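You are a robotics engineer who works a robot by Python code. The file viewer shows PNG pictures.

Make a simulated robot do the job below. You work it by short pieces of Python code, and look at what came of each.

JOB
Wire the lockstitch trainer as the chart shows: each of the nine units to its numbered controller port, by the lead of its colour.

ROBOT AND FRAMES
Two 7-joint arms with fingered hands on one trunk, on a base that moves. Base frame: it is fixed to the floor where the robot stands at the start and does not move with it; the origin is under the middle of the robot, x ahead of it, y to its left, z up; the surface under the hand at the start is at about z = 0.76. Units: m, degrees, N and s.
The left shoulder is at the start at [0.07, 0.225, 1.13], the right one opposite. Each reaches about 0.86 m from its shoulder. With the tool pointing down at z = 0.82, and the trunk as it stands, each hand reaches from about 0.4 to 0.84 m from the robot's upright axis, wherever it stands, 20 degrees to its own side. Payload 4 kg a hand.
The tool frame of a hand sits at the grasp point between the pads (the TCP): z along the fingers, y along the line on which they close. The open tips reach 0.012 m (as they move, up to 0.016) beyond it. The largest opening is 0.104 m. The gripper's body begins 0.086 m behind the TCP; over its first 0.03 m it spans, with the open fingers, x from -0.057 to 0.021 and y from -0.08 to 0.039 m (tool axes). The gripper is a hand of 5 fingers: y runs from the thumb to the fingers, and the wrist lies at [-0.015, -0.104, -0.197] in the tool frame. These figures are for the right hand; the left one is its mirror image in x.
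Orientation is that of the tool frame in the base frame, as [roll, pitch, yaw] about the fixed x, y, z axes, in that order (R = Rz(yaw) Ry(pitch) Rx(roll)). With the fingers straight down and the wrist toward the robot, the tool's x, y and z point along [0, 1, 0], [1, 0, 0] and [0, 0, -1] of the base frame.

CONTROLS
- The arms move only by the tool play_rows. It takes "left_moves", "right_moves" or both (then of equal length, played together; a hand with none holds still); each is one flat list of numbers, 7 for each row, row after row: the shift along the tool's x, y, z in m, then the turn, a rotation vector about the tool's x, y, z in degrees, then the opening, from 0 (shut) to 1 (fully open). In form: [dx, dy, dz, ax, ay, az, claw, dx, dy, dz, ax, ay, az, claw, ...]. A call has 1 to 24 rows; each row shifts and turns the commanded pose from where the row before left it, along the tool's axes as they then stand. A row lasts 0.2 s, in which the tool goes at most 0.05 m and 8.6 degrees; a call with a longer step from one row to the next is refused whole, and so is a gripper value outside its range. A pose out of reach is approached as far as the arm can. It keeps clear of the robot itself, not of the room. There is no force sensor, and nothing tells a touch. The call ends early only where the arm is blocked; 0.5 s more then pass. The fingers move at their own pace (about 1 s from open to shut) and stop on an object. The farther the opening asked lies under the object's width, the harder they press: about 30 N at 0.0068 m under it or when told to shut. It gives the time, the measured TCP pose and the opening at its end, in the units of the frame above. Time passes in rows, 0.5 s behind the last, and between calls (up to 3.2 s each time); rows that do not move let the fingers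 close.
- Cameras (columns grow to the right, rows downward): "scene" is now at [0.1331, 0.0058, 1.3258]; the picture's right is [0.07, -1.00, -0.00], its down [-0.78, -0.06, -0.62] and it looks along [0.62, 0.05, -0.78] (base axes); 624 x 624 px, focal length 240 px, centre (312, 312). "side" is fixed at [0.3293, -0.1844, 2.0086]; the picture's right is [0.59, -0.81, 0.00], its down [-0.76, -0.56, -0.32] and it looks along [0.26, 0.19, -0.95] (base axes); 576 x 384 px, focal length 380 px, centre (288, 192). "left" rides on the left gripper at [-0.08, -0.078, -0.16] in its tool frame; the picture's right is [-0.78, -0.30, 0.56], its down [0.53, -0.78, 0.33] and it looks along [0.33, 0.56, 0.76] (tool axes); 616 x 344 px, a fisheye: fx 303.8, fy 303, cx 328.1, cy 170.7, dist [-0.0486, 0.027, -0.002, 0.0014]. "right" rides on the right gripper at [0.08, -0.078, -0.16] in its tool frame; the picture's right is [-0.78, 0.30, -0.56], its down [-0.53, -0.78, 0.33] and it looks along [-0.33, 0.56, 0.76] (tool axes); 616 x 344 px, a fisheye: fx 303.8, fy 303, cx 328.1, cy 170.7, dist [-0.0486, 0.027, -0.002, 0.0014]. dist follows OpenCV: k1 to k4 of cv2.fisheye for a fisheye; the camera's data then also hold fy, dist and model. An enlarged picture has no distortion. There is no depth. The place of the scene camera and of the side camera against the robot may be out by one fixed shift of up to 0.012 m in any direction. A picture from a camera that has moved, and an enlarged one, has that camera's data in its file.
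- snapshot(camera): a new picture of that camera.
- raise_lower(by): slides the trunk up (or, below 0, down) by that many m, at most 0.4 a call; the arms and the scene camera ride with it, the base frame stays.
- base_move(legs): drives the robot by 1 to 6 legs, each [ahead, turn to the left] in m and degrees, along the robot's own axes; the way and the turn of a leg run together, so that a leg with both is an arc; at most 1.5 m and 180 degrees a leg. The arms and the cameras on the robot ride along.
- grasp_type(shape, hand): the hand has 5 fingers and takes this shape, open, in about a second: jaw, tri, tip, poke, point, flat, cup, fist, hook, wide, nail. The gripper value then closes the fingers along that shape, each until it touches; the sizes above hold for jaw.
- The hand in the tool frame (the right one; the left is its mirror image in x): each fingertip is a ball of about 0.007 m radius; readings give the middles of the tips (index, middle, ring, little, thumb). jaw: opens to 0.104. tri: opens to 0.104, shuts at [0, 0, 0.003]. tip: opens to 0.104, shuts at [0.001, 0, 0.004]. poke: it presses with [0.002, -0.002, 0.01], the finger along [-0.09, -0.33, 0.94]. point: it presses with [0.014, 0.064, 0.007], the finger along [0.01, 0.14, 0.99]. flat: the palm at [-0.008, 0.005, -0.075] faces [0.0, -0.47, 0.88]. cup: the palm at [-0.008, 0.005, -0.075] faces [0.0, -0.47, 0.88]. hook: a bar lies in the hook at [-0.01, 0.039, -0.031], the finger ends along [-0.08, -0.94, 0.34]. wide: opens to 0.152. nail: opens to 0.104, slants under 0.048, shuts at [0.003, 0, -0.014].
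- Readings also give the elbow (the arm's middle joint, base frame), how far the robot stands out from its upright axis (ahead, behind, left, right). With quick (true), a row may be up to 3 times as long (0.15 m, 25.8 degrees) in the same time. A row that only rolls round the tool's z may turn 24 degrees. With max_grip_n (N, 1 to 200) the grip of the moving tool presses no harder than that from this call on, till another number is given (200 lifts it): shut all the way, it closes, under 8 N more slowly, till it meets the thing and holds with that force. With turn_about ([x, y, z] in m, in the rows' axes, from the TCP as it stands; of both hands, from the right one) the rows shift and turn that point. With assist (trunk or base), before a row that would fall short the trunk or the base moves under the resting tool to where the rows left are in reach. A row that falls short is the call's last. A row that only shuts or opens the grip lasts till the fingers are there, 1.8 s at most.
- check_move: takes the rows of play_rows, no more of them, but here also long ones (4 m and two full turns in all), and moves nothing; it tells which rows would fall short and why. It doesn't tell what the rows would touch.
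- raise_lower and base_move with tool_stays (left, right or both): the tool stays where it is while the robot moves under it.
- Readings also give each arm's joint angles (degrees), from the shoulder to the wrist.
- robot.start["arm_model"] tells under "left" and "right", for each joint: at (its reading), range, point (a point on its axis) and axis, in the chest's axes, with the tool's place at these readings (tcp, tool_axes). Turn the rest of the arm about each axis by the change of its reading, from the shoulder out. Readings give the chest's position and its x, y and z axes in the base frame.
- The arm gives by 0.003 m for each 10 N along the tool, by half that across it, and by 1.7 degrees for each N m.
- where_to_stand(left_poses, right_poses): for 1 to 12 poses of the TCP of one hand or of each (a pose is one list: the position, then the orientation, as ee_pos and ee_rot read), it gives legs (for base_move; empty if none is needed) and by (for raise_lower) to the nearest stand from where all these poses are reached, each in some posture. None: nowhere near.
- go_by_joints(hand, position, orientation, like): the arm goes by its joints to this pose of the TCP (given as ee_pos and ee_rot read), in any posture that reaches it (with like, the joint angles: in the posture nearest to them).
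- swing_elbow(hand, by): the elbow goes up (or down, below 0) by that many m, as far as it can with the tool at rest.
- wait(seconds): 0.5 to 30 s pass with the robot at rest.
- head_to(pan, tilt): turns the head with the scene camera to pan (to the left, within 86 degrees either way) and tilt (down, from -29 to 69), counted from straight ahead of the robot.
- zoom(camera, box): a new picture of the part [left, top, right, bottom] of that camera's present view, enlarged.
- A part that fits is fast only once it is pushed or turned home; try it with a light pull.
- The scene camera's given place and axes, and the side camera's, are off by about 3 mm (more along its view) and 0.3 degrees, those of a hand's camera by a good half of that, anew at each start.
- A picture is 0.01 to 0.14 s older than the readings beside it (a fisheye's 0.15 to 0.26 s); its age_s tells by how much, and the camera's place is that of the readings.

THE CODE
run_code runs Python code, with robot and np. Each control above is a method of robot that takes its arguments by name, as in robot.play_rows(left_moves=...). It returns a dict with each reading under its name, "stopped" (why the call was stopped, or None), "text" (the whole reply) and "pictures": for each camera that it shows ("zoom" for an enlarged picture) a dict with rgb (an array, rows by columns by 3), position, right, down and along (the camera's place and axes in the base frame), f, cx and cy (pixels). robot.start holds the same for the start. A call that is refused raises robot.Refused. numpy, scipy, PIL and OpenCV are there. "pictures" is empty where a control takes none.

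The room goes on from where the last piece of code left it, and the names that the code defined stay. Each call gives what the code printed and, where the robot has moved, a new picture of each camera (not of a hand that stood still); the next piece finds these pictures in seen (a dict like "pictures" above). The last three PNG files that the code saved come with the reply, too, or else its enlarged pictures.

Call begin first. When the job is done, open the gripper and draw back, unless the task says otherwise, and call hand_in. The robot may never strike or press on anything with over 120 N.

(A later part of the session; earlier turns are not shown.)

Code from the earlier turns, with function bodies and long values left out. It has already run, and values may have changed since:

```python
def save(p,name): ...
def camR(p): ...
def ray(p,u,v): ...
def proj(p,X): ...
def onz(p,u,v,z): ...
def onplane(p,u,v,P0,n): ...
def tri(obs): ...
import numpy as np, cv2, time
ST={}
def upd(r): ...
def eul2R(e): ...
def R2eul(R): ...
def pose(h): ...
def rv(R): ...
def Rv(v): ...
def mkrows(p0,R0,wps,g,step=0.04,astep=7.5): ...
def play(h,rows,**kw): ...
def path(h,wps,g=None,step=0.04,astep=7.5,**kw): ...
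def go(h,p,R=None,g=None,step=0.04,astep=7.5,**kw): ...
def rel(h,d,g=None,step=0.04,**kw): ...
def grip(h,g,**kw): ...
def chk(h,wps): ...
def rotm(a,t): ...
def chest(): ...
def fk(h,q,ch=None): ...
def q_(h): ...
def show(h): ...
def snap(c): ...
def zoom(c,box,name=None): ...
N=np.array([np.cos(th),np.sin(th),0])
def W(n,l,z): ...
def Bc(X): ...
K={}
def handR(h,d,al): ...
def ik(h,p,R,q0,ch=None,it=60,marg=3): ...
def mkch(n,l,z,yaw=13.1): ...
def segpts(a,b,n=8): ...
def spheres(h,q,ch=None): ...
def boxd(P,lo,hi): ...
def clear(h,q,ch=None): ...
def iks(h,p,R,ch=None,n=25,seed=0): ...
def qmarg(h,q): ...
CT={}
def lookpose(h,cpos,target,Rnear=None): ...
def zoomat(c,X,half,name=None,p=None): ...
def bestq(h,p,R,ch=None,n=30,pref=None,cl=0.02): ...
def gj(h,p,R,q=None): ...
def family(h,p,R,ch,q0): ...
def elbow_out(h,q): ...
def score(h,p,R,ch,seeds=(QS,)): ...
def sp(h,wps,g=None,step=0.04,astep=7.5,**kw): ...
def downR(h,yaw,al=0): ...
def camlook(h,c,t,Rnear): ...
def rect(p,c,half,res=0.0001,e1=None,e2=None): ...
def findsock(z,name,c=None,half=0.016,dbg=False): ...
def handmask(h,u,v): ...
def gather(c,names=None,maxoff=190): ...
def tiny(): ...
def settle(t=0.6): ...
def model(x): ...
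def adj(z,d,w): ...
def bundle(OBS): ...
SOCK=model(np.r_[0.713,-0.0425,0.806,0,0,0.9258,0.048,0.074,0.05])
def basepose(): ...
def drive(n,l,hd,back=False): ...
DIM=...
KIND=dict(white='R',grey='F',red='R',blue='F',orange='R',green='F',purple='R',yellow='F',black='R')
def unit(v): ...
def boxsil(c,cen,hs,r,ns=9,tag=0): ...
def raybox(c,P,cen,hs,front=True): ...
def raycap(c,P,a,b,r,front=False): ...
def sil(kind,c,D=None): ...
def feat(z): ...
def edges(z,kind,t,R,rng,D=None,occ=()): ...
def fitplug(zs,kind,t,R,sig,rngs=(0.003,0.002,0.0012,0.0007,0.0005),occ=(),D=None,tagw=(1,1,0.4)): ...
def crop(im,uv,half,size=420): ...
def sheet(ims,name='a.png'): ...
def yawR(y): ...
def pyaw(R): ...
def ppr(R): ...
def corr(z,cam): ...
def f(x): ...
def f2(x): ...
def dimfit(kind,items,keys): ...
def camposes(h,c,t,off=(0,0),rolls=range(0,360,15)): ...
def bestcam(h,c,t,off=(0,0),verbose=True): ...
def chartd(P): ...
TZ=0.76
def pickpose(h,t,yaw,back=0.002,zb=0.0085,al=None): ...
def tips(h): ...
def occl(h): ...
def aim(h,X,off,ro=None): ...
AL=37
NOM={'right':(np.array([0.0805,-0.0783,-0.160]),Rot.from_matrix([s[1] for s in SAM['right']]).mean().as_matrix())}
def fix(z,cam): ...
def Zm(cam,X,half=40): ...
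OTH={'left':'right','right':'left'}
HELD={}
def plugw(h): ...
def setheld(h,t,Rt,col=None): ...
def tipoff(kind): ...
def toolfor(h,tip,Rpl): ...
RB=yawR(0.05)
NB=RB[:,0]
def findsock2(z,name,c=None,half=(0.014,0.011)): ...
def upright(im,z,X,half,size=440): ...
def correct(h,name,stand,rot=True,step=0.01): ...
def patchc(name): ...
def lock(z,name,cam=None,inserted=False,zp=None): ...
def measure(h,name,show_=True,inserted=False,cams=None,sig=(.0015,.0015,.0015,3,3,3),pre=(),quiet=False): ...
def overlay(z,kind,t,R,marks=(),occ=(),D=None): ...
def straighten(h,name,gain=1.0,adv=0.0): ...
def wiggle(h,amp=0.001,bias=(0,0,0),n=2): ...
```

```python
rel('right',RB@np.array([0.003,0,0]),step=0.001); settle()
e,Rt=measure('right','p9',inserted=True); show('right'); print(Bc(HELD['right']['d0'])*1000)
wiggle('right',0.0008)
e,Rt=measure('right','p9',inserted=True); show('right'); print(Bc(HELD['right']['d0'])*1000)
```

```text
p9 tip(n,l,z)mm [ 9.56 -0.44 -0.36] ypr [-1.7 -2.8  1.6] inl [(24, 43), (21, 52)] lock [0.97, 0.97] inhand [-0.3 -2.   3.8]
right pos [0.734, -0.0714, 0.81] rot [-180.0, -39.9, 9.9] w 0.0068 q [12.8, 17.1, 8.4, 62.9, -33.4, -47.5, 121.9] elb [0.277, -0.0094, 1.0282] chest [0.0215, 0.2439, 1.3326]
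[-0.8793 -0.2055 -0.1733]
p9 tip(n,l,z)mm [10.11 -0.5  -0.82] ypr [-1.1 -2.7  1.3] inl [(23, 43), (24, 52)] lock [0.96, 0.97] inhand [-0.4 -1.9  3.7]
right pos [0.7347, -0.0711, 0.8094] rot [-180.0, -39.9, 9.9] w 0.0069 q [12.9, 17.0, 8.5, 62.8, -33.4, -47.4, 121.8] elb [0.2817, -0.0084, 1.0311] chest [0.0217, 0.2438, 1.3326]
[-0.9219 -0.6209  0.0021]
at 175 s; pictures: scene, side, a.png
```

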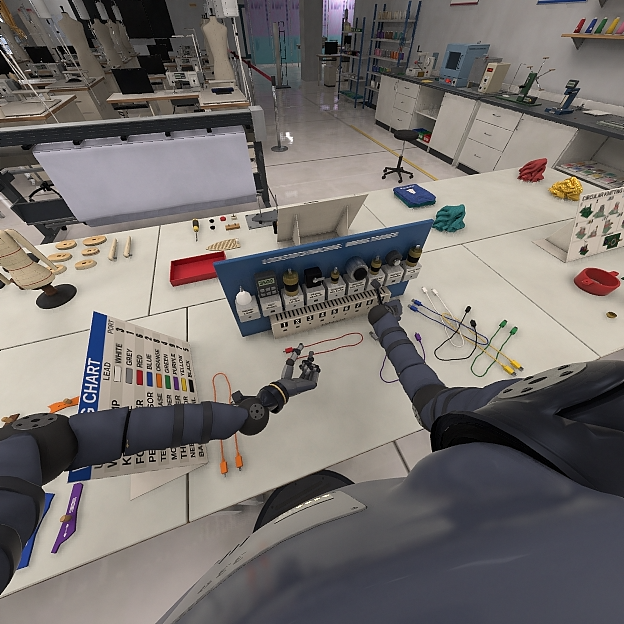

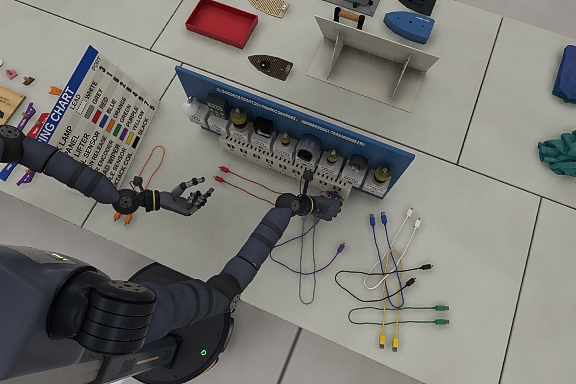

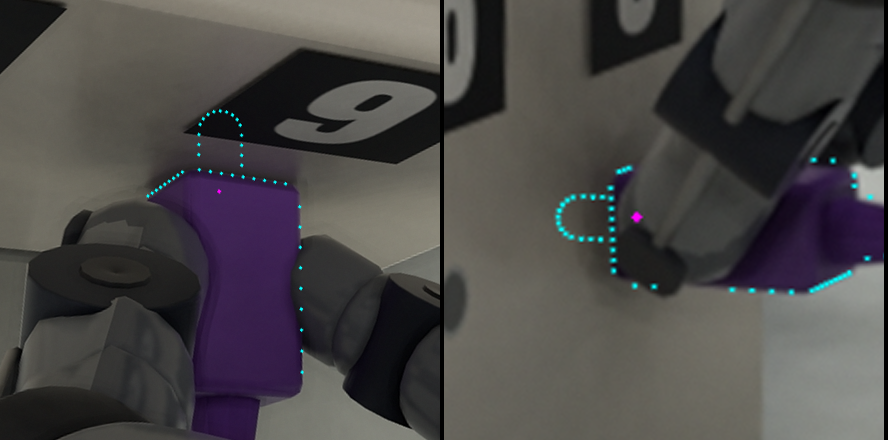

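```python
for i in range(3):
    rel('right',RB@np.array([-0.002,0,0]),step=0.001); settle()
    e,Rt=measure('right','p9',inserted=True); print(Bc(pose('right')[0]),ST['chest position'])
    if e[0]<0.009: break
```

```text
p9 tip(n,l,z)mm [10.11 -0.48 -0.65] ypr [-0.8 -2.3  1.5] inl [(25, 43), (26, 52)] lock [0.95, 0.97] inhand [-0.3 -2.   3.9]
[ 0.6994 -0.2357  0.8094] [0.0221, 0.2439, 1.3326]
p9 tip(n,l,z)mm [10.15 -0.48 -0.61] ypr [-1.3 -1.7  2.2] inl [(23, 43), (26, 52)] lock [0.96, 0.98] inhand [ 0.1 -1.8  4.6]
[ 0.6988 -0.2361  0.8099] [0.0217, 0.2451, 1.332]
p9 tip(n,l,z)mm [10.1  -0.98 -0.91] ypr [-2.1 -2.4  1.5] inl [(23, 43), (26, 50)] lock [0.96, 0.98] inhand [-0.  -1.6  5. ]
[ 0.6985 -0.2363  0.8103] [0.0226, 0.2424, 1.3321]
at 178 s; pictures: scene, side, a.png
```

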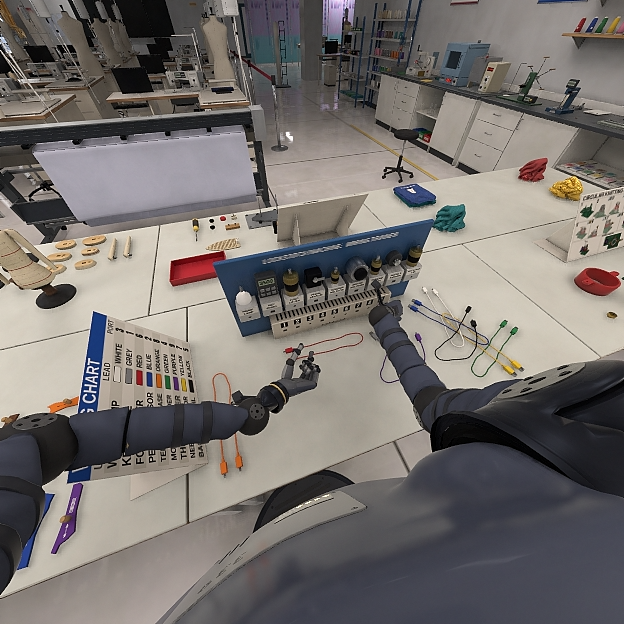

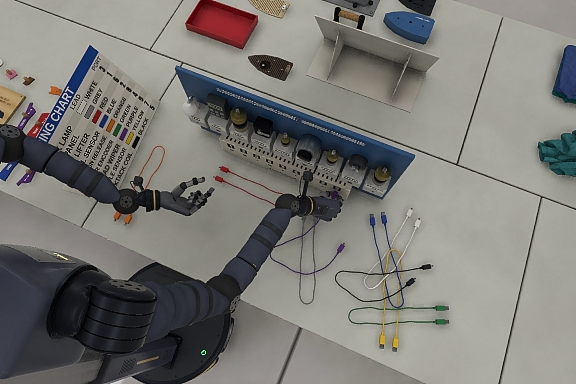

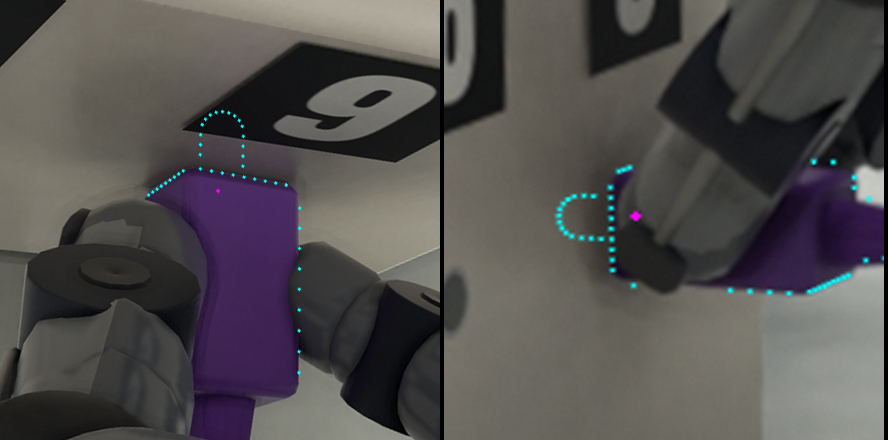

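```python
p0=pose('right')[0]
grip('right',0.27); settle(); print('spring',Bc(pose('right')[0]-p0)*1000,ST['chest position'],ST['right_fingertips'])
p,R=pose('right'); sp('right',[(p-0.012*NB+[0,0,0.025],R),(p-0.04*NB+[0,0,0.04],R)],step=0.012); settle()
def seated(h,name,col,cams=None,show_=True):
    k=KIND[col]; s=SOCK[name]; t=s-NB*DIM[k]['L']/2; zs=[]; info=[]
    for c in (cams or [h,OTH[h]]):
        hf=48 if c==h else 40 if c in NOM else 52 if c=='scene' else 32
        z=Zm(c,t+0.008*NB,hf); zp=Zm(c,patchc(name),hf+8) if c==h else z
        z2,d,q=lock(z,name,c,True,zp); info.append(round(q,2)); zs.append(z2 if q>0.7 else z)
    t,Rt,q=fitplug(zs,k,t,RB,[.002,.001,.001,5 if k=='F' else 10,3,3],occ=occl(h),tagw=(1,0,0.5))
    e=(t+Rt[:,0]*DIM[k]['L']/2-s)@RB; print('SEATED?',name,col,'front(n,l,z)mm',np.round(e*1000,2),ppr(Rt),q,info)
    ims=[upright(overlay(z,k,t,Rt,occ=occl(h)),z,t,0.028*z['f']/(camR(z)[:,2]@(t-z['position']))) for z in zs]
    if show_: sheet(ims)
    return e,ims
seated('right','p9','purple');
```

```text
spring [-0.0521  0.2175  1.6   ] [0.0222, 0.2427, 1.3321] [[-0.0003, 0.0225, 0.004], [-0.0085, -0.004, -0.0478], [-0.0252, -0.0076, -0.0556], [-0.0363, -0.0077, -0.0613], [0.0006, -0.0216, 0.003]]
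SEATED? p9 purple front(n,l,z)mm [-0.08 -0.11 -0.45] [-0.9 -3.2  2.7] [(38, 65), (35, 68)] [1.0, 1.0]
at 183 s; pictures: scene, right, side, a.png
```

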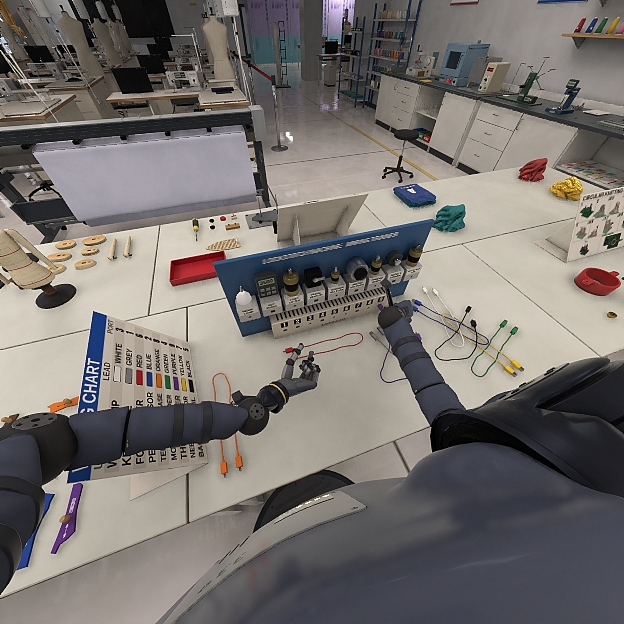

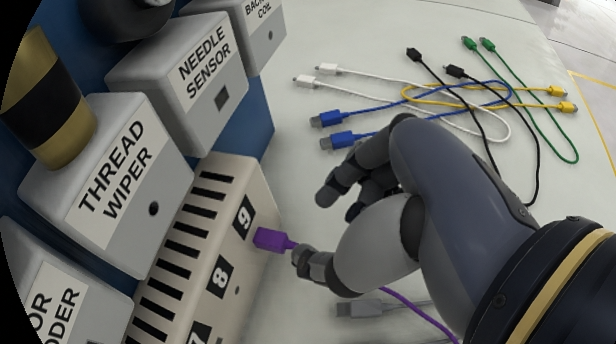

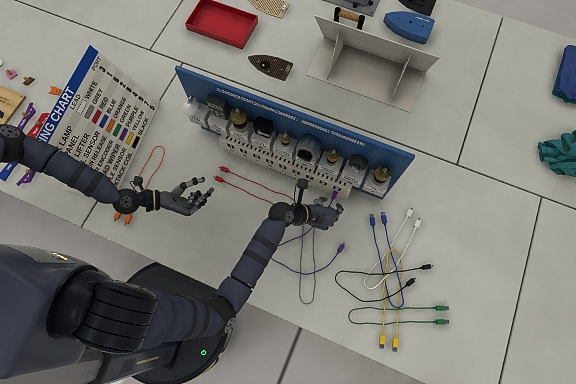

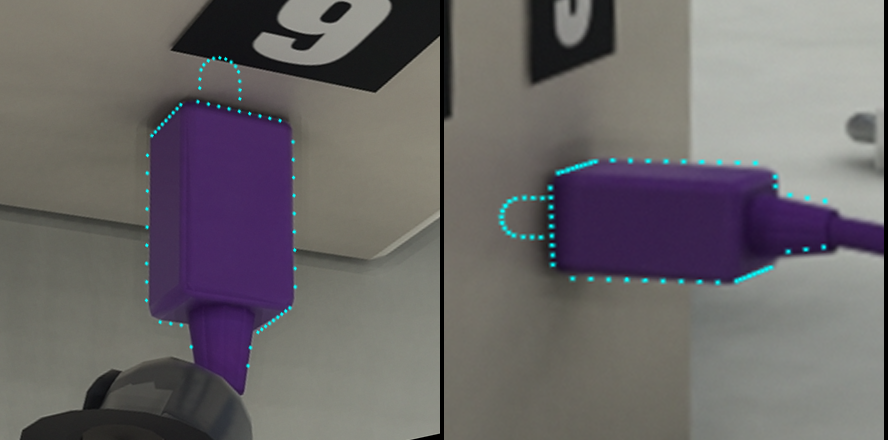

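```python
DIM['R']['H']=0.0125; DIM['F']['H']=0.0125
lib7=r'''
HUE=dict(red=(178,8),orange=(11,7),yellow=(24,7),green=(68,16),blue=(113,10),purple=(139,12))
def simmap(z,col):
    rgb=cv2.GaussianBlur(z['rgb'],(0,0),1.0); hsv=cv2.cvtColor(rgb,cv2.COLOR_RGB2HSV).astype(np.float32)
    if col in HUE:
        h0,w=HUE[col]; dh=np.abs((hsv[...,0]-h0+90)%180-90); return ((dh<w)&(hsv[...,1]>95)&(hsv[...,2]>25)).astype(np.float32)
    V=hsv[...,2]; bg=np.percentile(V,65); r=rgb.astype(np.float32)
    if col=='black': return (V<0.27*bg).astype(np.float32)
    if col=='white': return ((V>1.07*bg)&(hsv[...,1]<40)).astype(np.float32)
    gb=np.median((r[...,2]/(r[...,1]+1))[V>bg*0.9]); return ((V<0.88*bg)&(V>0.42*bg)&(r[...,2]/(r[...,1]+1)>gb+0.055)).astype(np.float32)
def coarse(z,col,t,yaw,rad=0.02,dy=30,occ=()):
    k=KIND[col]; S=cv2.GaussianBlur(simmap(z,col),(0,0),2); g=np.arange(-rad,rad+1e-9,0.001); off=np.stack(np.meshgrid(g,g),-1).reshape(-1,2); off=np.c_[off,np.zeros(len(off))]
    t=np.array([t[0],t[1],TZ+DIM[k]['H']/2]); best=(-1e9,)
    for y in np.arange(yaw-dy,yaw+dy+1,5):
        R=yawR(y); P,Nn,tag=sil(k,R.T@(z['position']-t)); m=tag!=1; P,Nn=P[m],Nn[m]
        def samp(Q):
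            uv=proj(z,(t+Q@R.T)[None]+off[:,None]).astype(np.float32); return cv2.remap(S,uv[...,0],uv[...,1],cv2.INTER_LINEAR)
        sc=(samp(P-0.0012*Nn)-samp(P+0.0012*Nn)).mean(1)-0.002*np.linalg.norm(off,axis=1)/0.001; i=sc.argmax()
        if sc[i]>best[0]: best=(sc[i],t+off[i],y)
    return best[1],best[2],best[0]
def locate(cam,col,t,yaw,rad=0.02,dy=30,half=55,name=None):
    k=KIND[col]; z=Zm(cam,np.array([t[0],t[1],TZ+0.006]),half); oc=occl(cam) if cam in NOM else ()
    t1,y1,sc=coarse(z,col,t,yaw,rad,dy); t2,R2,q=fitplug([z],k,t1,yawR(y1),[.002,.002,.0003,1,1,5],rngs=(0.002,0.0012,0.0007,0.0005),occ=oc)
    print('locate',col,'score',round(float(sc),2),Bc(t2),ppr(R2),q)
    im=overlay(z,k,t2,R2,occ=oc); im=upright(im,z,t2,0.042*z['f']/(camR(z)[:,2]@(t2-z['position'])))
    if name: sheet([im],name)
    return t2,pyaw(R2),im,(sc,q[0][0]/max(1,q[0][1]))
def hoverpose(h,t,yaw,up=0.06,back=0.035):
    p,R=pickpose(h,t,yaw); return p+[0,0,up]-back*(Rv([0,0,yaw])@N),R
'''
open('lib7.py','w').write(lib7); exec(lib7)
LCAM=pose('left')
sp('left',[(LCAM[0]+W(-0.02,0.03,0.25),LCAM[1])]); print(clear('left',q_('left')))
z=K['sidechart']; print([Bc(onz(z,*uv,0.766)) for uv in [(286,53),(272,80)]])
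p,R=hoverpose('right',W(0.615,0.15,0),90); p0,R0=pose('right')
sp('right',[(W(0.58,-0.2,0.92),R0),(W(0.57,0.0,0.92),downR('right',50,AL)),(p,R)]); settle(); show('right')
ta,ya,im1,_=locate('right','red',W(0.612,0.15,0),90,rad=0.015); tb,yb,im2,_=locate('right','red',W(0.652,0.15,0),90,rad=0.015)
sheet([im1,im2])
```

```text
(np.float64(0.24611652400416467), np.float64(0.24416035180619797), np.float64(0.3789113984938333))
[array([0.6573, 0.1522, 0.766 ]), array([0.6169, 0.1521, 0.766 ])]
right pos [0.5774, 0.2489, 0.8298] rot [179.5, -36.8, 103.1] w 0.0307 q [17.3, 43.4, -49.0, 86.7, 41.8, -19.8, 53.8] elb [0.3167, -0.1189, 1.0973] chest [0.0205, 0.2439, 1.3314]
locate red score 0.92 [0.6111 0.1566 0.7663] [88.5 -0.2  0.1] [(65, 68)]
locate red score 0.98 [0.6512 0.1555 0.7663] [88.3 -0.2 -0.3] [(67, 70)]
at 190 s; pictures: scene, right, left, side, a.png
```

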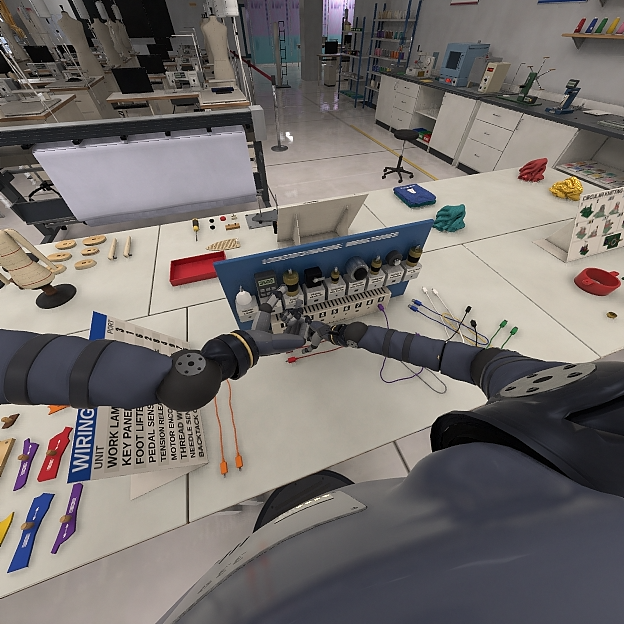

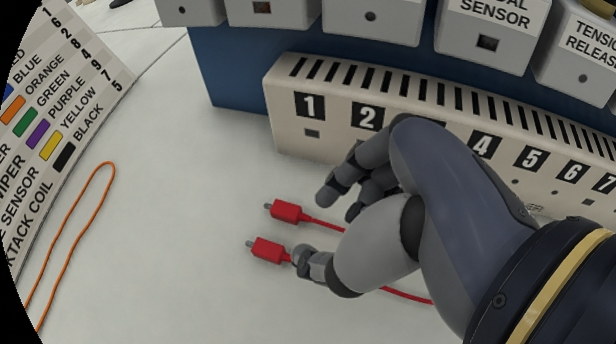

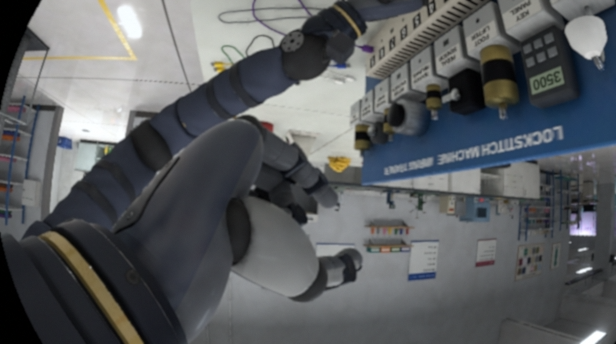

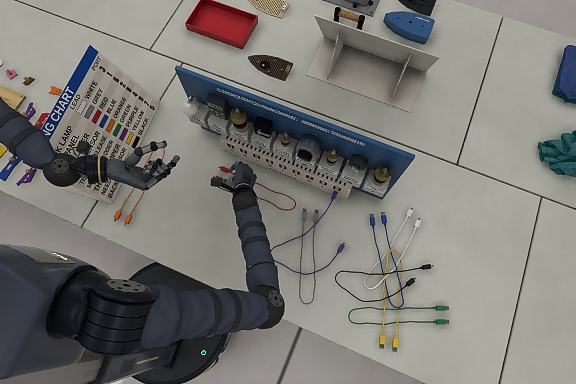

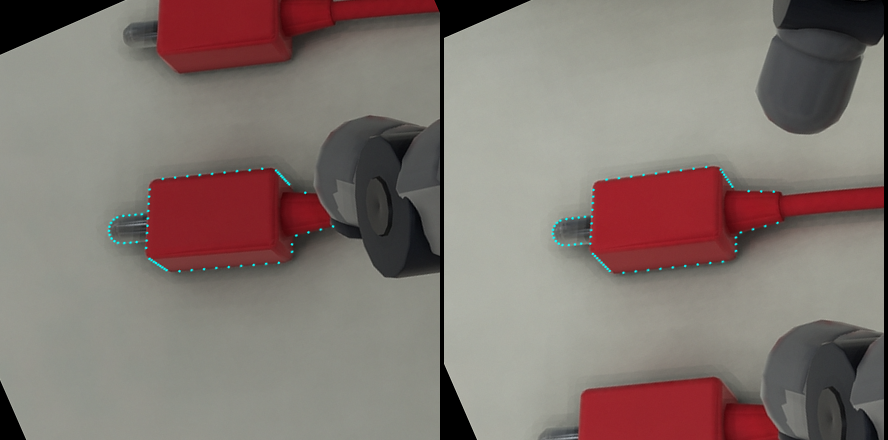

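```python
def grasp(h,col,t,yaw,op=0.27,back=0.003,F=25):
    k=KIND[col]; pp,Rp=pickpose(h,t,yaw,back=back,zb=0.0075)
    sp(h,[(pp+[0,0,0.035],Rp),(pp+[0,0,0.014],Rp)],g=op,step=0.02); settle()
    z=Zm(h,t,45); t2,R2,q=fitplug([z],k,t,yawR(yaw),[.002,.002,.0003,1,1,3],occ=occl(h)); print(' refit',np.round(Bc(t2-t)*1000,1),ppr(R2),q)
    if q[0][0]>0.5*q[0][1]: t,yaw=t2,pyaw(R2)
    pp,Rp=pickpose(h,t,yaw,back=back,zb=0.0075)
    go(h,pp,Rp,step=0.006); 
    grip(h,0.0,max_grip_n=F); settle(); setheld(h,np.array([t[0],t[1],TZ+DIM[k]['H']/2]),yawR(yaw),col); zt=pose(h)[0][2]-pp[2]
    rel(h,[0,0,0.025],step=0.008); settle()
    tw,Rw=plugw(h); z=Zm(h,tw,45); t3,R3,q=fitplug([z],k,tw,Rw,[.0015,.0015,.001,2,2,3],occ=occl(h)); setheld(h,t3,R3)
    print(' held w',ST[h+'_grip_width'],'dz',round(zt*1000,1),'inhand',np.round(HELD[h]['t']*1000,1),ppr(R3),q,ST[h+'_fingertips'][0],ST[h+'_fingertips'][4])
    im=upright(overlay(z,k,t3,R3,occ=occl(h)),z,t3,0.028*z['f']/(camR(z)[:,2]@(t3-z['position'])))
    ok=0.004<ST[h+'_grip_width']<0.016 and q[0][0]>0.5*q[0][1]
    return ok,im
ok,im=grasp('right','red',tb,yb,op=0.25); print(ok); sheet([im])
```

```text
refit [0.2 0.5 0. ] [88.5 -0.4  0. ] [(47, 56)]
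 held w 0.0091 dz 2.9 inhand [ 1.6 -1.   8.5] [91.7 -0.8  0.4] [(43, 48)] [0.0023, 0.0094, 0.0041] [0.0005, -0.0138, 0.0029]
True
at 196 s; pictures: scene, right, side, a.png
```

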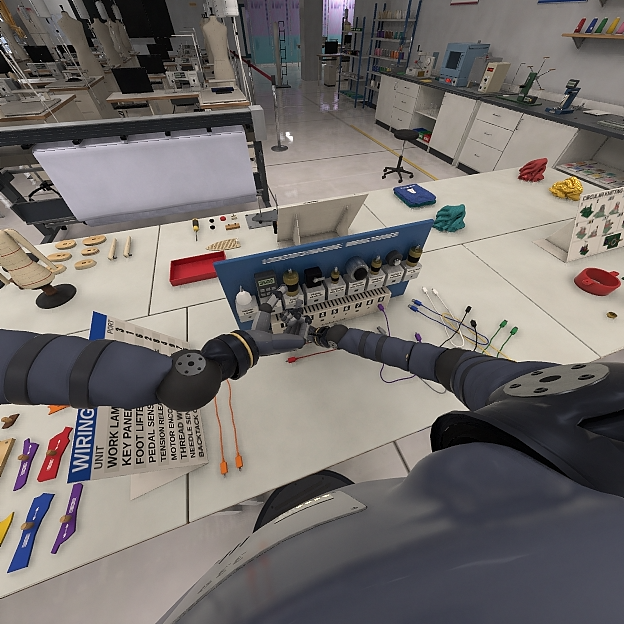

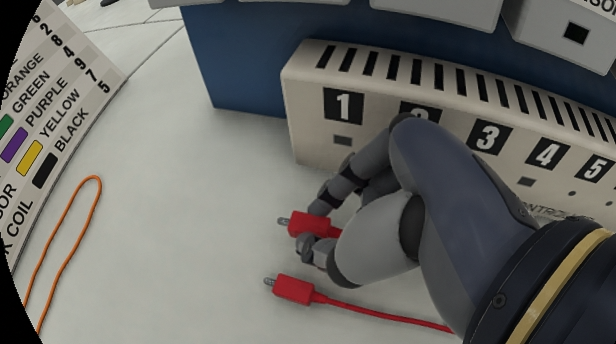

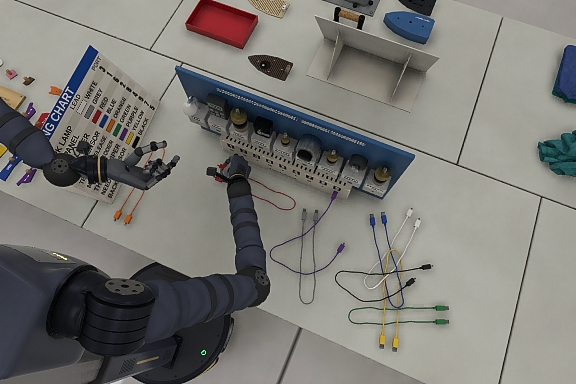

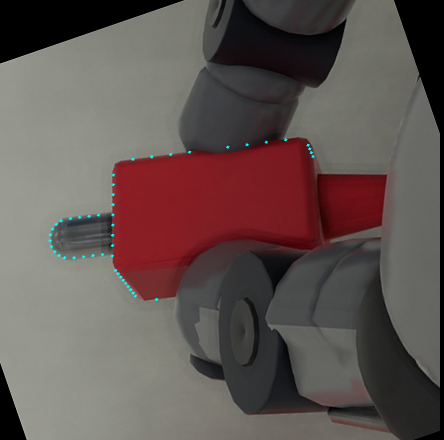

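```python
def align(h,name,tol=0.00025,stand=0.006):
    e,Rt=measure(h,name,show_=False,sig=(.002,.002,.002,3,3,3)); first=HELD[h]['ims']
    for i in range(4):
        H=HELD[h]
        if H['lockq']<0.75 or H['q'][0][0]<0.5*H['q'][0][1] or H['q'][1][0]<0.33*H['q'][1][1]: print('POOR FIT'); sheet(H['ims']); return False
        a=ppr(Rt); ang=max(abs(a[0]),abs(a[1]),abs((a[2]+90)%180-90) if KIND[H['col']]=='F' else 0)
        if i>0 and np.hypot(e[1],e[2])<tol and ang<1.5 and abs(e[0]+stand)<0.0015: break
        correct(h,name,stand,rot=(ang>1.0)); e,Rt=measure(h,name,show_=False)
    sheet(HELD[h]['ims']); return np.hypot(e[1],e[2])<2*tol
p,R=toolfor('right',SOCK['p6']-0.016*NB,RB); p0,R0=pose('right')
sp('right',[(p0+W(-0.03,0,0.04),R0),(W(0.58,0.03,0.84),downR('right',45,AL)),(p-0.05*NB+[0,0,0.01],R),(p,R)],step=0.025,astep=5); show('right')
c=W(0.47,0.35,0.93); pl,Rl=LCAM; a=Rl@CT['left'][1]@unit(np.array([40/303,-20/303,1])); 
def campose(h,c,X,Rnear,off):
    a=Rnear@CT[h][1]@unit(np.array([off[0]/303,off[1]/303,1.])); b=unit(X-c); ax=np.cross(a,b); s=np.linalg.norm(ax); R2=rotm(ax/s,np.arctan2(s,a@b))@Rnear; return c-R2@CT[h][0],R2
pl,Rl=campose('left',c,SOCK['p6'],Rl,(60,-30)); print(Bc(pl))
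S1=spheres('right',q_('right')); ql,ok=ik('left',pl,Rl,q_('left')); S2=np.vstack([spheres('left',ql),np.r_[pl,0.03]])
def gap(S1,S2): return (np.linalg.norm(S1[:,None,:3]-S2[None,:,:3],axis=2)-S1[:,None,3]-S2[None,:,3]).min()
print('gap',gap(S1,S2),clear('left',ql))
if gap(S1,S2)>0.04 and min(clear('left',ql))>0.03:
    sp('left',[(pl,Rl)],step=0.03); settle(); print(clear('left',q_('left'))); print(align('right','p6'))
```

```text
right pos [0.6702, 0.062, 0.8115] rot [179.6, -37.8, 10.3] w 0.0083 q [7.6, 11.5, -8.6, 77.1, -38.0, -67.3, 132.1] elb [0.2473, 0.0156, 1.0127] chest [0.0215, 0.2437, 1.3315]
[0.5369 0.1662 0.9408]
gap 0.07090796408872489 (np.float64(0.05846617566601689), np.float64(0.19636804676691447), np.float64(0.12988569854541934))
(np.float64(0.05934287399102717), np.float64(0.1970334970588493), np.float64(0.1300721209350674))
p6 tip(n,l,z)mm [-18.51  -0.78   0.64] ypr [-3.4  0.6  0.8] inl [(45, 48), (49, 51)] lock [0.95, 0.95] inhand [ 2.2 -1.5  7.1]
p6 tip(n,l,z)mm [-6.04 -0.59  0.81] ypr [-0.2  0.4  1.4] inl [(45, 48), (37, 50)] lock [0.96, 0.96] inhand [ 2.6 -1.9  6.3]
p6 tip(n,l,z)mm [-6.16 -0.38  0.77] ypr [-0.2  0.4  1.5] inl [(45, 48), (34, 50)] lock [0.96, 0.96] inhand [ 2.6 -2.   6.3]
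p6 tip(n,l,z)mm [-5.75  0.62 -0.16] ypr [-0.2  0.4  1.4] inl [(45, 48), (38, 52)] lock [0.95, 0.96] inhand [ 2.4 -1.7  6.7]
p6 tip(n,l,z)mm [-6.97 -0.17 -0.7 ] ypr [-0.4  0.2  1.3] inl [(44, 48), (38, 51)] lock [0.95, 0.96] inhand [ 2.5 -1.8  6.6]
False
at 209 s; pictures: scene, right, left, side, a.png
```

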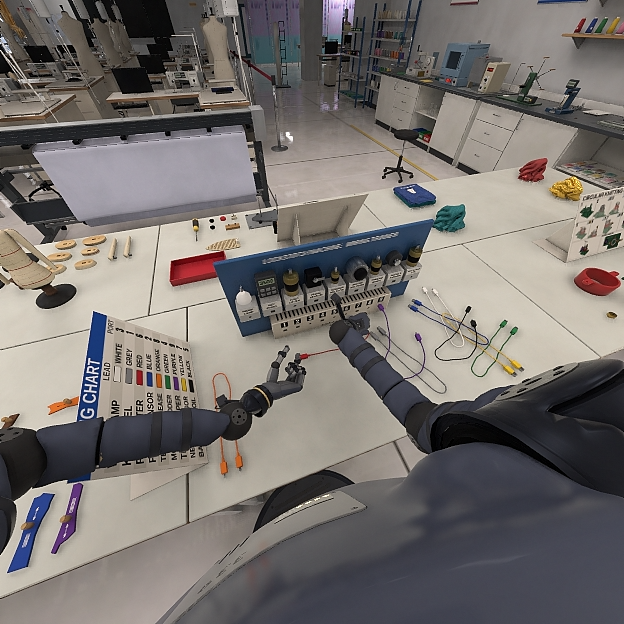

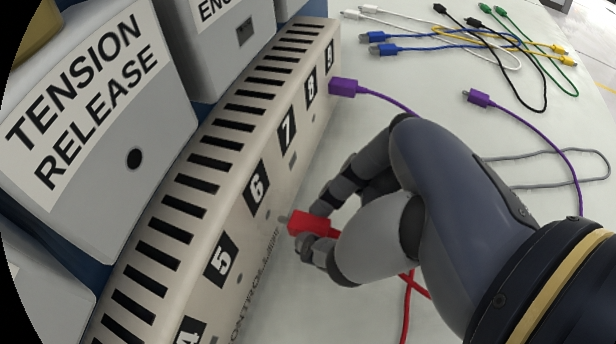

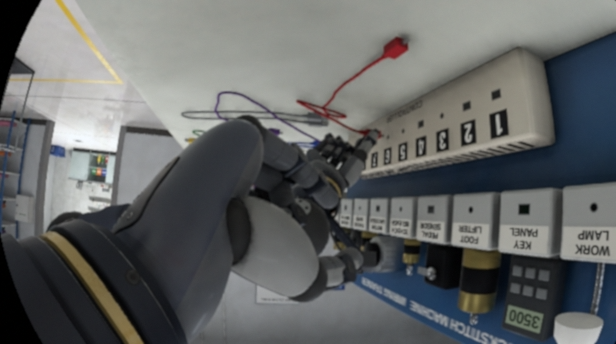

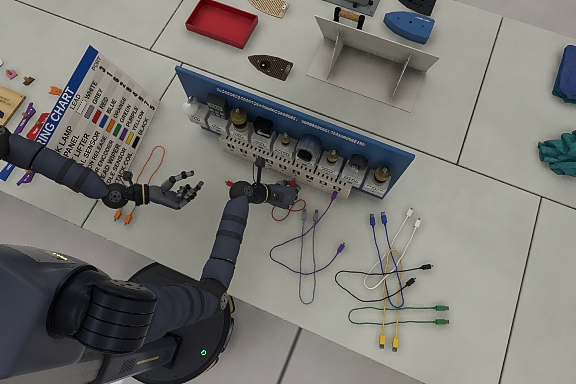

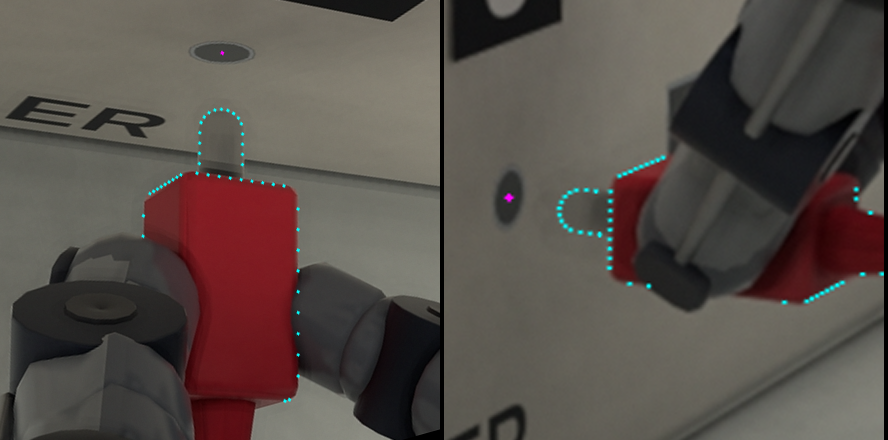

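```python
def pushw(h,d,amp=0.0006,n=6,dR=None,piv=None):
    p,R=pose(h); wp=[]; b=RB@np.array(d,float); w=np.zeros(3) if dR is None else rv(dR); piv=p if piv is None else piv
    for i in range(n+1):
        f=min(1,(i+1)/n); a=np.pi/2*i; Ri=Rv(w*f); o=RB@np.array([0,amp*np.cos(a),amp*np.sin(a)])*(i<n)
        wp.append((piv+Ri@(p-piv)+b*f+o,Ri@R))
    path(h,wp); settle()
def insert(h,name,maxlag=0.011,first=0.003):
    H=HELD[h]; k=KIND[H['col']]; full=DIM[k]['pl']; e=H['e']
    if 'cmd' not in H or H.get('cmdname')!=name:
        rel(h,RB@np.array([first-e[0],-e[1],-e[2]]),step=0.002); settle(); H['cmd']=first; H['cmdname']=name
        e,Rt=measure(h,name,inserted=True,show_=False); HELD[h]['cmd']=first; HELD[h]['cmdname']=name
    return HELD[h]['e']
CMD={}
def step_in(h,name,dn,amp=0.0006,gain=0.7,ang=True):
    H=HELD[h]; e=H['e']; t,Rt=plugw(h); k=KIND[H['col']]
    w=np.degrees(np.cross(Rt[:,0],NB)) if k=='R' else rv((RB if abs(ppr(Rt)[2])<90 else RB@Rv([180,0,0]))@Rt.T)
    w=w*0.8 if ang and np.linalg.norm(w)>1.5 else w*0; w=w*min(1,4/max(np.linalg.norm(w),1e-9))
    piv=t+Rt[:,0]*(tipoff(k)-max(e[0],0)/2)
    pushw(h,[dn,-gain*np.clip(e[1],-.001,.001),-gain*np.clip(e[2],-.001,.001)],amp,n=max(4,int(np.ceil(abs(dn)/0.001))),dR=Rv(w),piv=piv); CMD[h]+=dn
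    e,Rt=measure(h,name,inserted=True,show_=False); print('   cmd',round(CMD[h]*1000,1),'lag',round((CMD[h]-e[0])*1000,1),ST['chest position']); return e
def enter(h,name,first=0.003):
    e=HELD[h]['e']; rel(h,RB@np.array([first-e[0],-e[1],-e[2]]),step=0.002); settle(); CMD[h]=first
    e,Rt=measure(h,name,inserted=True,show_=False); return e
def drive_home(h,name,maxlag=0.011):
    full=DIM[KIND[HELD[h]['col']]]['pl']; e=HELD[h]['e']
    for i in range(8):
        if e[0]>full-0.0003: break
        dn=min(0.005,maxlag-(CMD[h]-e[0]))
        if dn<0.0005: dn=0
        e0=e[0]; e=step_in(h,name,dn,amp=0.0006 if dn>0.001 else 0.001)
        if HELD[h]['lockq']<0.75 or (dn==0 and e[0]-e0<0.0002): break
    sheet(HELD[h]['ims']); return e[0]>full-0.0004
e=enter('right','p6')
if e[0]>0.001: print(drive_home('right','p6'))
else: sheet(HELD['right']['ims'])
```

```text
p6 tip(n,l,z)mm [ 2.71 -0.34  0.14] ypr [ 2.5 -1.4  0.1] inl [(34, 50), (39, 52)] lock [0.98, 1.0] inhand [ 1.4 -0.7  7.3]
p6 tip(n,l,z)mm [ 4.22 -0.15  0.18] ypr [ 0.1 -1.2 -0.3] inl [(27, 45), (34, 49)] lock [0.98, 1.0] inhand [ 1.1 -0.7  6.7]
   cmd 8.0 lag 3.8 [0.0224, 0.2434, 1.3317]
p6 tip(n,l,z)mm [ 5.9  -0.26  0.02] ypr [ 1.2 -0.7 -0.9] inl [(25, 45), (34, 50)] lock [0.98, 1.0] inhand [ 0.7 -0.8  5.9]
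   cmd 13.0 lag 7.1 [0.0195, 0.2431, 1.3311]
p6 tip(n,l,z)mm [10.13 -0.11  0.23] ypr [ 0.5 -0.2  2.3] inl [(28, 45), (34, 49)] lock [0.98, 0.96] inhand [ 1.1 -0.3  5.6]
   cmd 16.9 lag 6.8 [0.0195, 0.2429, 1.3311]
True
at 217 s; pictures: scene, right, side, a.png
```

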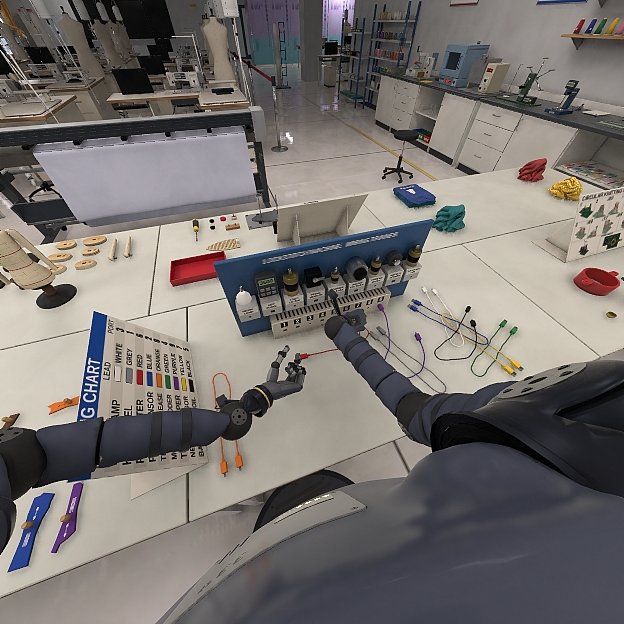

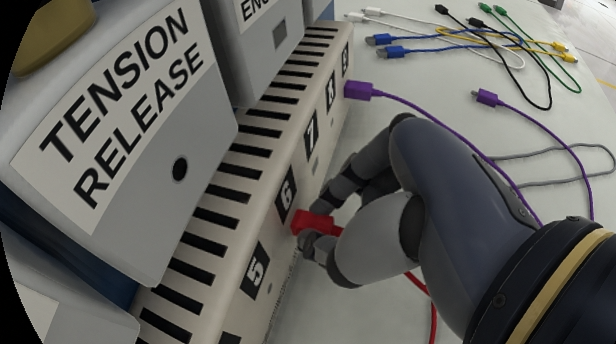

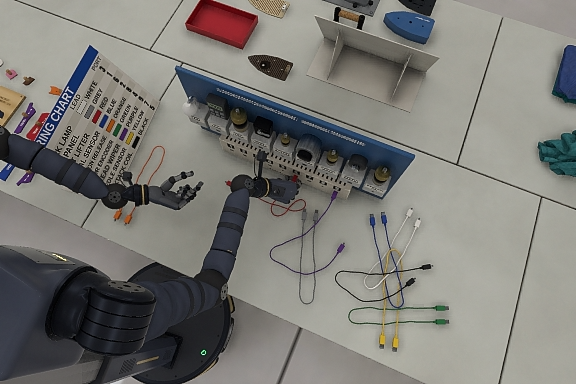

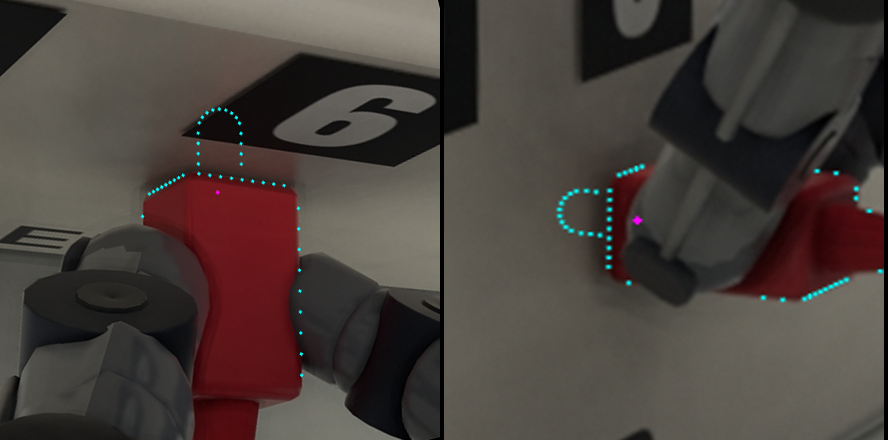

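```python
def release(h,name,op=0.25,up=0.04):
    e=HELD[h]['e']; lag=CMD[h]-e[0]
    rel(h,-NB*max(0,lag-0.002),step=0.002); p0=pose(h)[0]
    grip(h,op); settle(0.5); print(' spring',np.round(Bc(pose(h)[0]-p0)*1000,1))
    p,R=pose(h); sp(h,[(p-0.012*NB+[0,0,0.025],R),(p-0.04*NB+[0,0,up],R)],step=0.012); settle()
    return seated(h,name,HELD[h]['col'])
release('right','p6'); TZ=0.762
DONE={'p9':'purple','p6':'red'}
pl,Rl=pose('left'); LCAM=(pl,Rl); sp('left',[(pl+W(-0.02,0.03,0.27),Rl)])
p0,R0=pose('right'); sp('right',[(p0+W(-0.08,0,0.08),R0),(W(0.52,0.0,0.93),downR('right',70,AL))]); settle()
```

```text
spring [ 2.8  0.8 -0.1]
SEATED? p6 red front(n,l,z)mm [ 0.16 -0.16  0.08] [-0.8 -0.1  4. ] [(54, 68), (52, 66)] [0.99, 1.0]
at 228 s; pictures: scene, right, left, side, a.png
```

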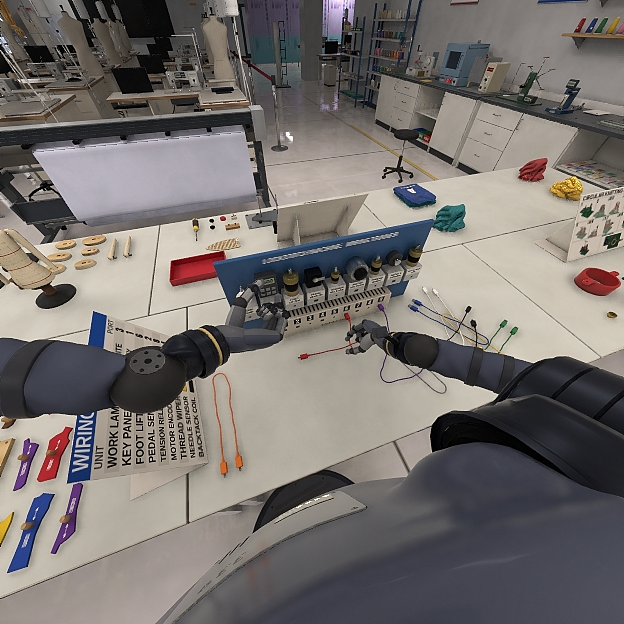

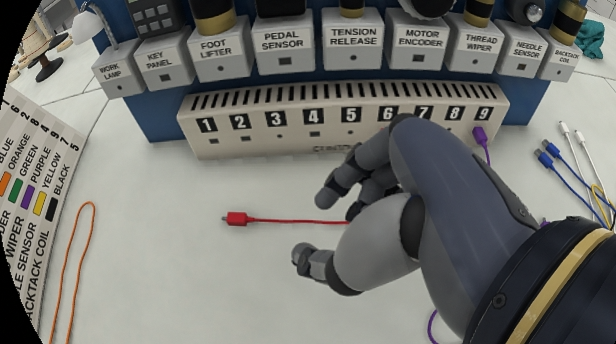

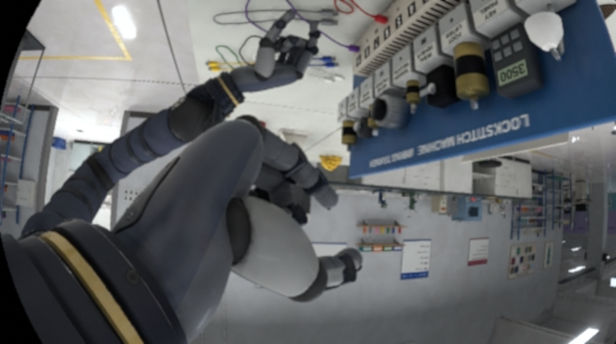

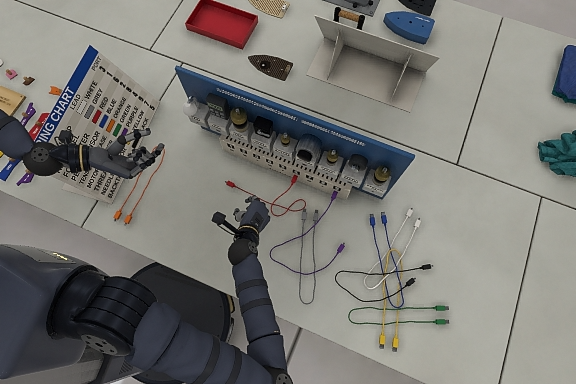

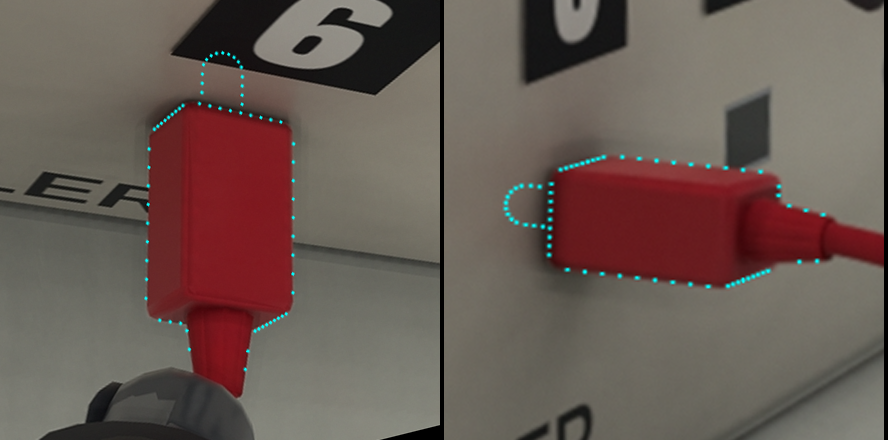

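```python
def putdown(h,n,l,yaw,op=0.27,via=()):
    k=KIND[HELD[h]['col']]; Rg=yawR(yaw); H=HELD[h]; R=Rg@H['R'].T; t=W(n,l,TZ+DIM[k]['H']/2+0.0012); p=t-R@H['t']
    sp(h,list(via)+[(p+[0,0,0.03],R)],step=0.03,astep=6); go(h,p,R,step=0.008); grip(h,op); rel(h,[0,0,0.05],step=0.02)
t0=onz(fix(snap('right'),'right'),237,218,0.768); print(Bc(t0))
p,R=hoverpose('right',t0,90); sp('right',[(p,R)]); settle()
t,y,im,qq=locate('right','red',t0,90)
assert qq[0]>0.6 and qq[1]>0.6
ok,im2=grasp('right','red',t,y); assert ok
putdown('right',0.40,0.10,110); 
print([Bc(onz(K['sidechart'],*uv,0.768)) for uv in [(22,191)]],[Bc(onz(K['side0'],*uv,0.768)) for uv in [(118,215),(129,219)]])
p,R=hoverpose('right',W(0.372,0.365,0),180); p0,R0=pose('right')
wp=[(W(0.42,0.2,0.9),downR('right',145,AL)),(p,R)]
print(chk('right',wp)); qq,ok=ik('right',p,R,q_('right')); print(qq,ok,clear('right',qq),gap(spheres('right',qq),spheres('left',q_('left'))))
sheet([im,im2])
```

```text
[0.6113 0.1117 0.768 ]
locate red score 0.79 [0.6097 0.1113 0.7682] [86.4 -0.4 -0. ] [(53, 55)]
 refit [1.7 1.1 0. ] [86.5 -0.5 -0.1] [(51, 55)]
 held w 0.0119 dz -0.0 inhand [2.7 0.2 7.1] [86.4 -1.   0.4] [(47, 49)] [0.0004, 0.0118, 0.0036] [0.0003, -0.0119, 0.0029]
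[array([0.3651, 0.3686, 0.768 ])] [array([0.3658, 0.4081, 0.768 ]), array([0.3683, 0.3667, 0.768 ])]
every row is in reach
right fingertips at the last pose, as now bent (base frame): [[0.31, 0.469, 0.832], [0.353, 0.453, 0.867], [0.371, 0.455, 0.865], [0.383, 0.457, 0.863], [0.32, 0.428, 0.832]]
[  72.8855   -1.6241 -139.6573   63.2324    2.6907   37.5135  105.9104] True (np.float64(0.10429625028106193), np.float64(0.12154073433504058), np.float64(0.07440583577308704)) 0.01217244950114741
at 243 s; pictures: scene, right, side, a.png
```

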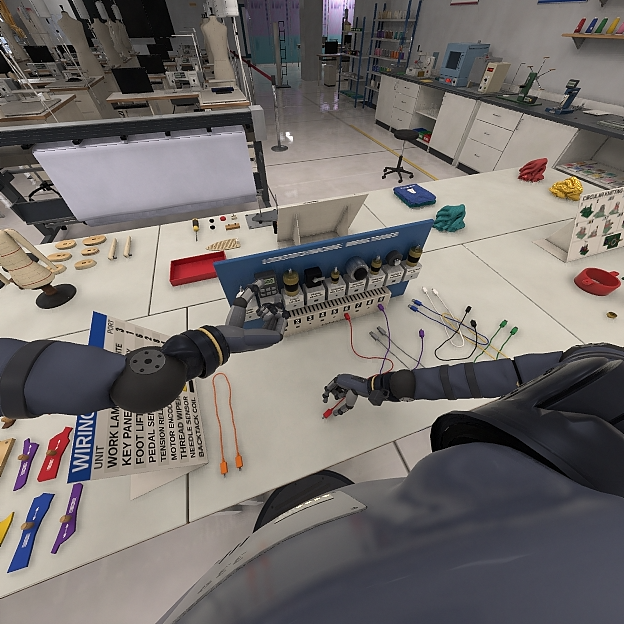

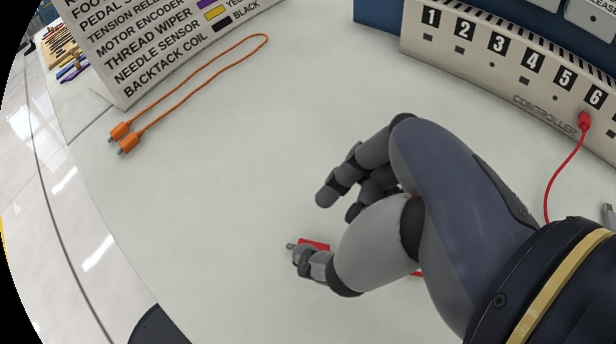

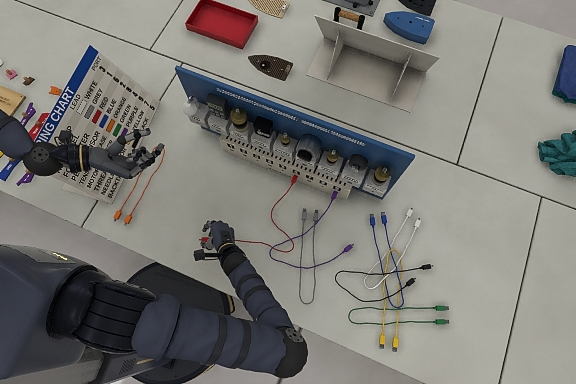

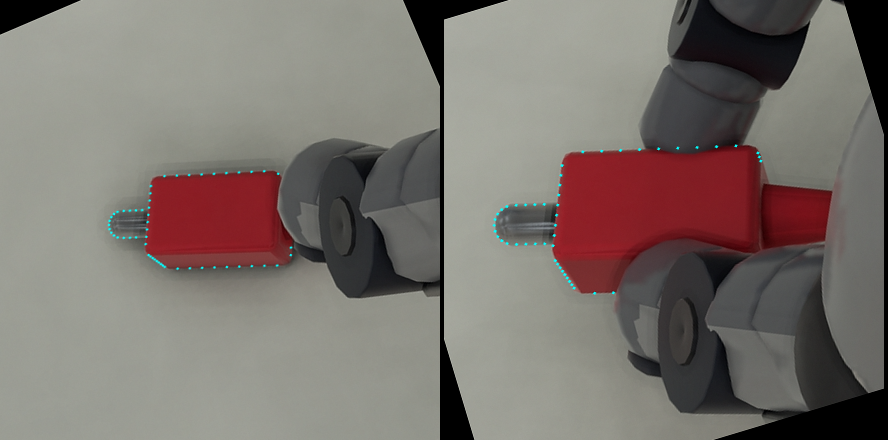

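```python
pl,Rl=pose('left'); print(Bc(pl))
sp('left',[(W(0.55,0.36,1.33),Rv([0,0,25])@Rl)]); show('left')
def allgap(): 
    return gap(np.vstack([spheres('right',q_('right')),np.r_[pose('right')[0],0.03]]),np.vstack([spheres('left',q_('left')),np.r_[pose('left')[0],0.03]]))
sp('right',wp[:1]); print(allgap(),clear('right',q_('right')))
sp('right',wp[1:]); settle(); print(allgap(),clear('right',q_('right'))); show('right')
t,y,im,qq=locate('right','orange',W(0.368,0.367,0),180,rad=0.015,name='a.png')
```

```text
[0.5163 0.1923 1.2114]
left pos [0.4566, 0.4767, 1.3299] rot [-76.6, -32.1, -94.9] w 0.0316 q [134.5, 50.9, -123.3, 143.8, 28.5, -41.5, -49.7] elb [0.0844, 0.7643, 1.4767] chest [0.0223, 0.244, 1.3321]
0.27917729027321697 (np.float64(0.30765835468860997), np.float64(0.1979249443450728), np.float64(0.1428185383904689))
0.1722878862772215 (np.float64(0.1035323925777987), np.float64(0.12436751838077635), np.float64(0.0735944411013866))
right pos [0.3166, 0.4496, 0.8294] rot [179.7, -36.8, -166.6] w 0.0294 q [74.1, -3.9, -144.2, 63.1, 11.0, 37.6, 100.6] elb [0.4456, 0.1904, 1.2275] chest [0.0217, 0.2439, 1.3344]
locate orange score 0.96 [0.3626 0.3726 0.7681] [-178.6   -0.6   -0.5] [(66, 71)]
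at 249 s; pictures: scene, right, left, side, a.png
```

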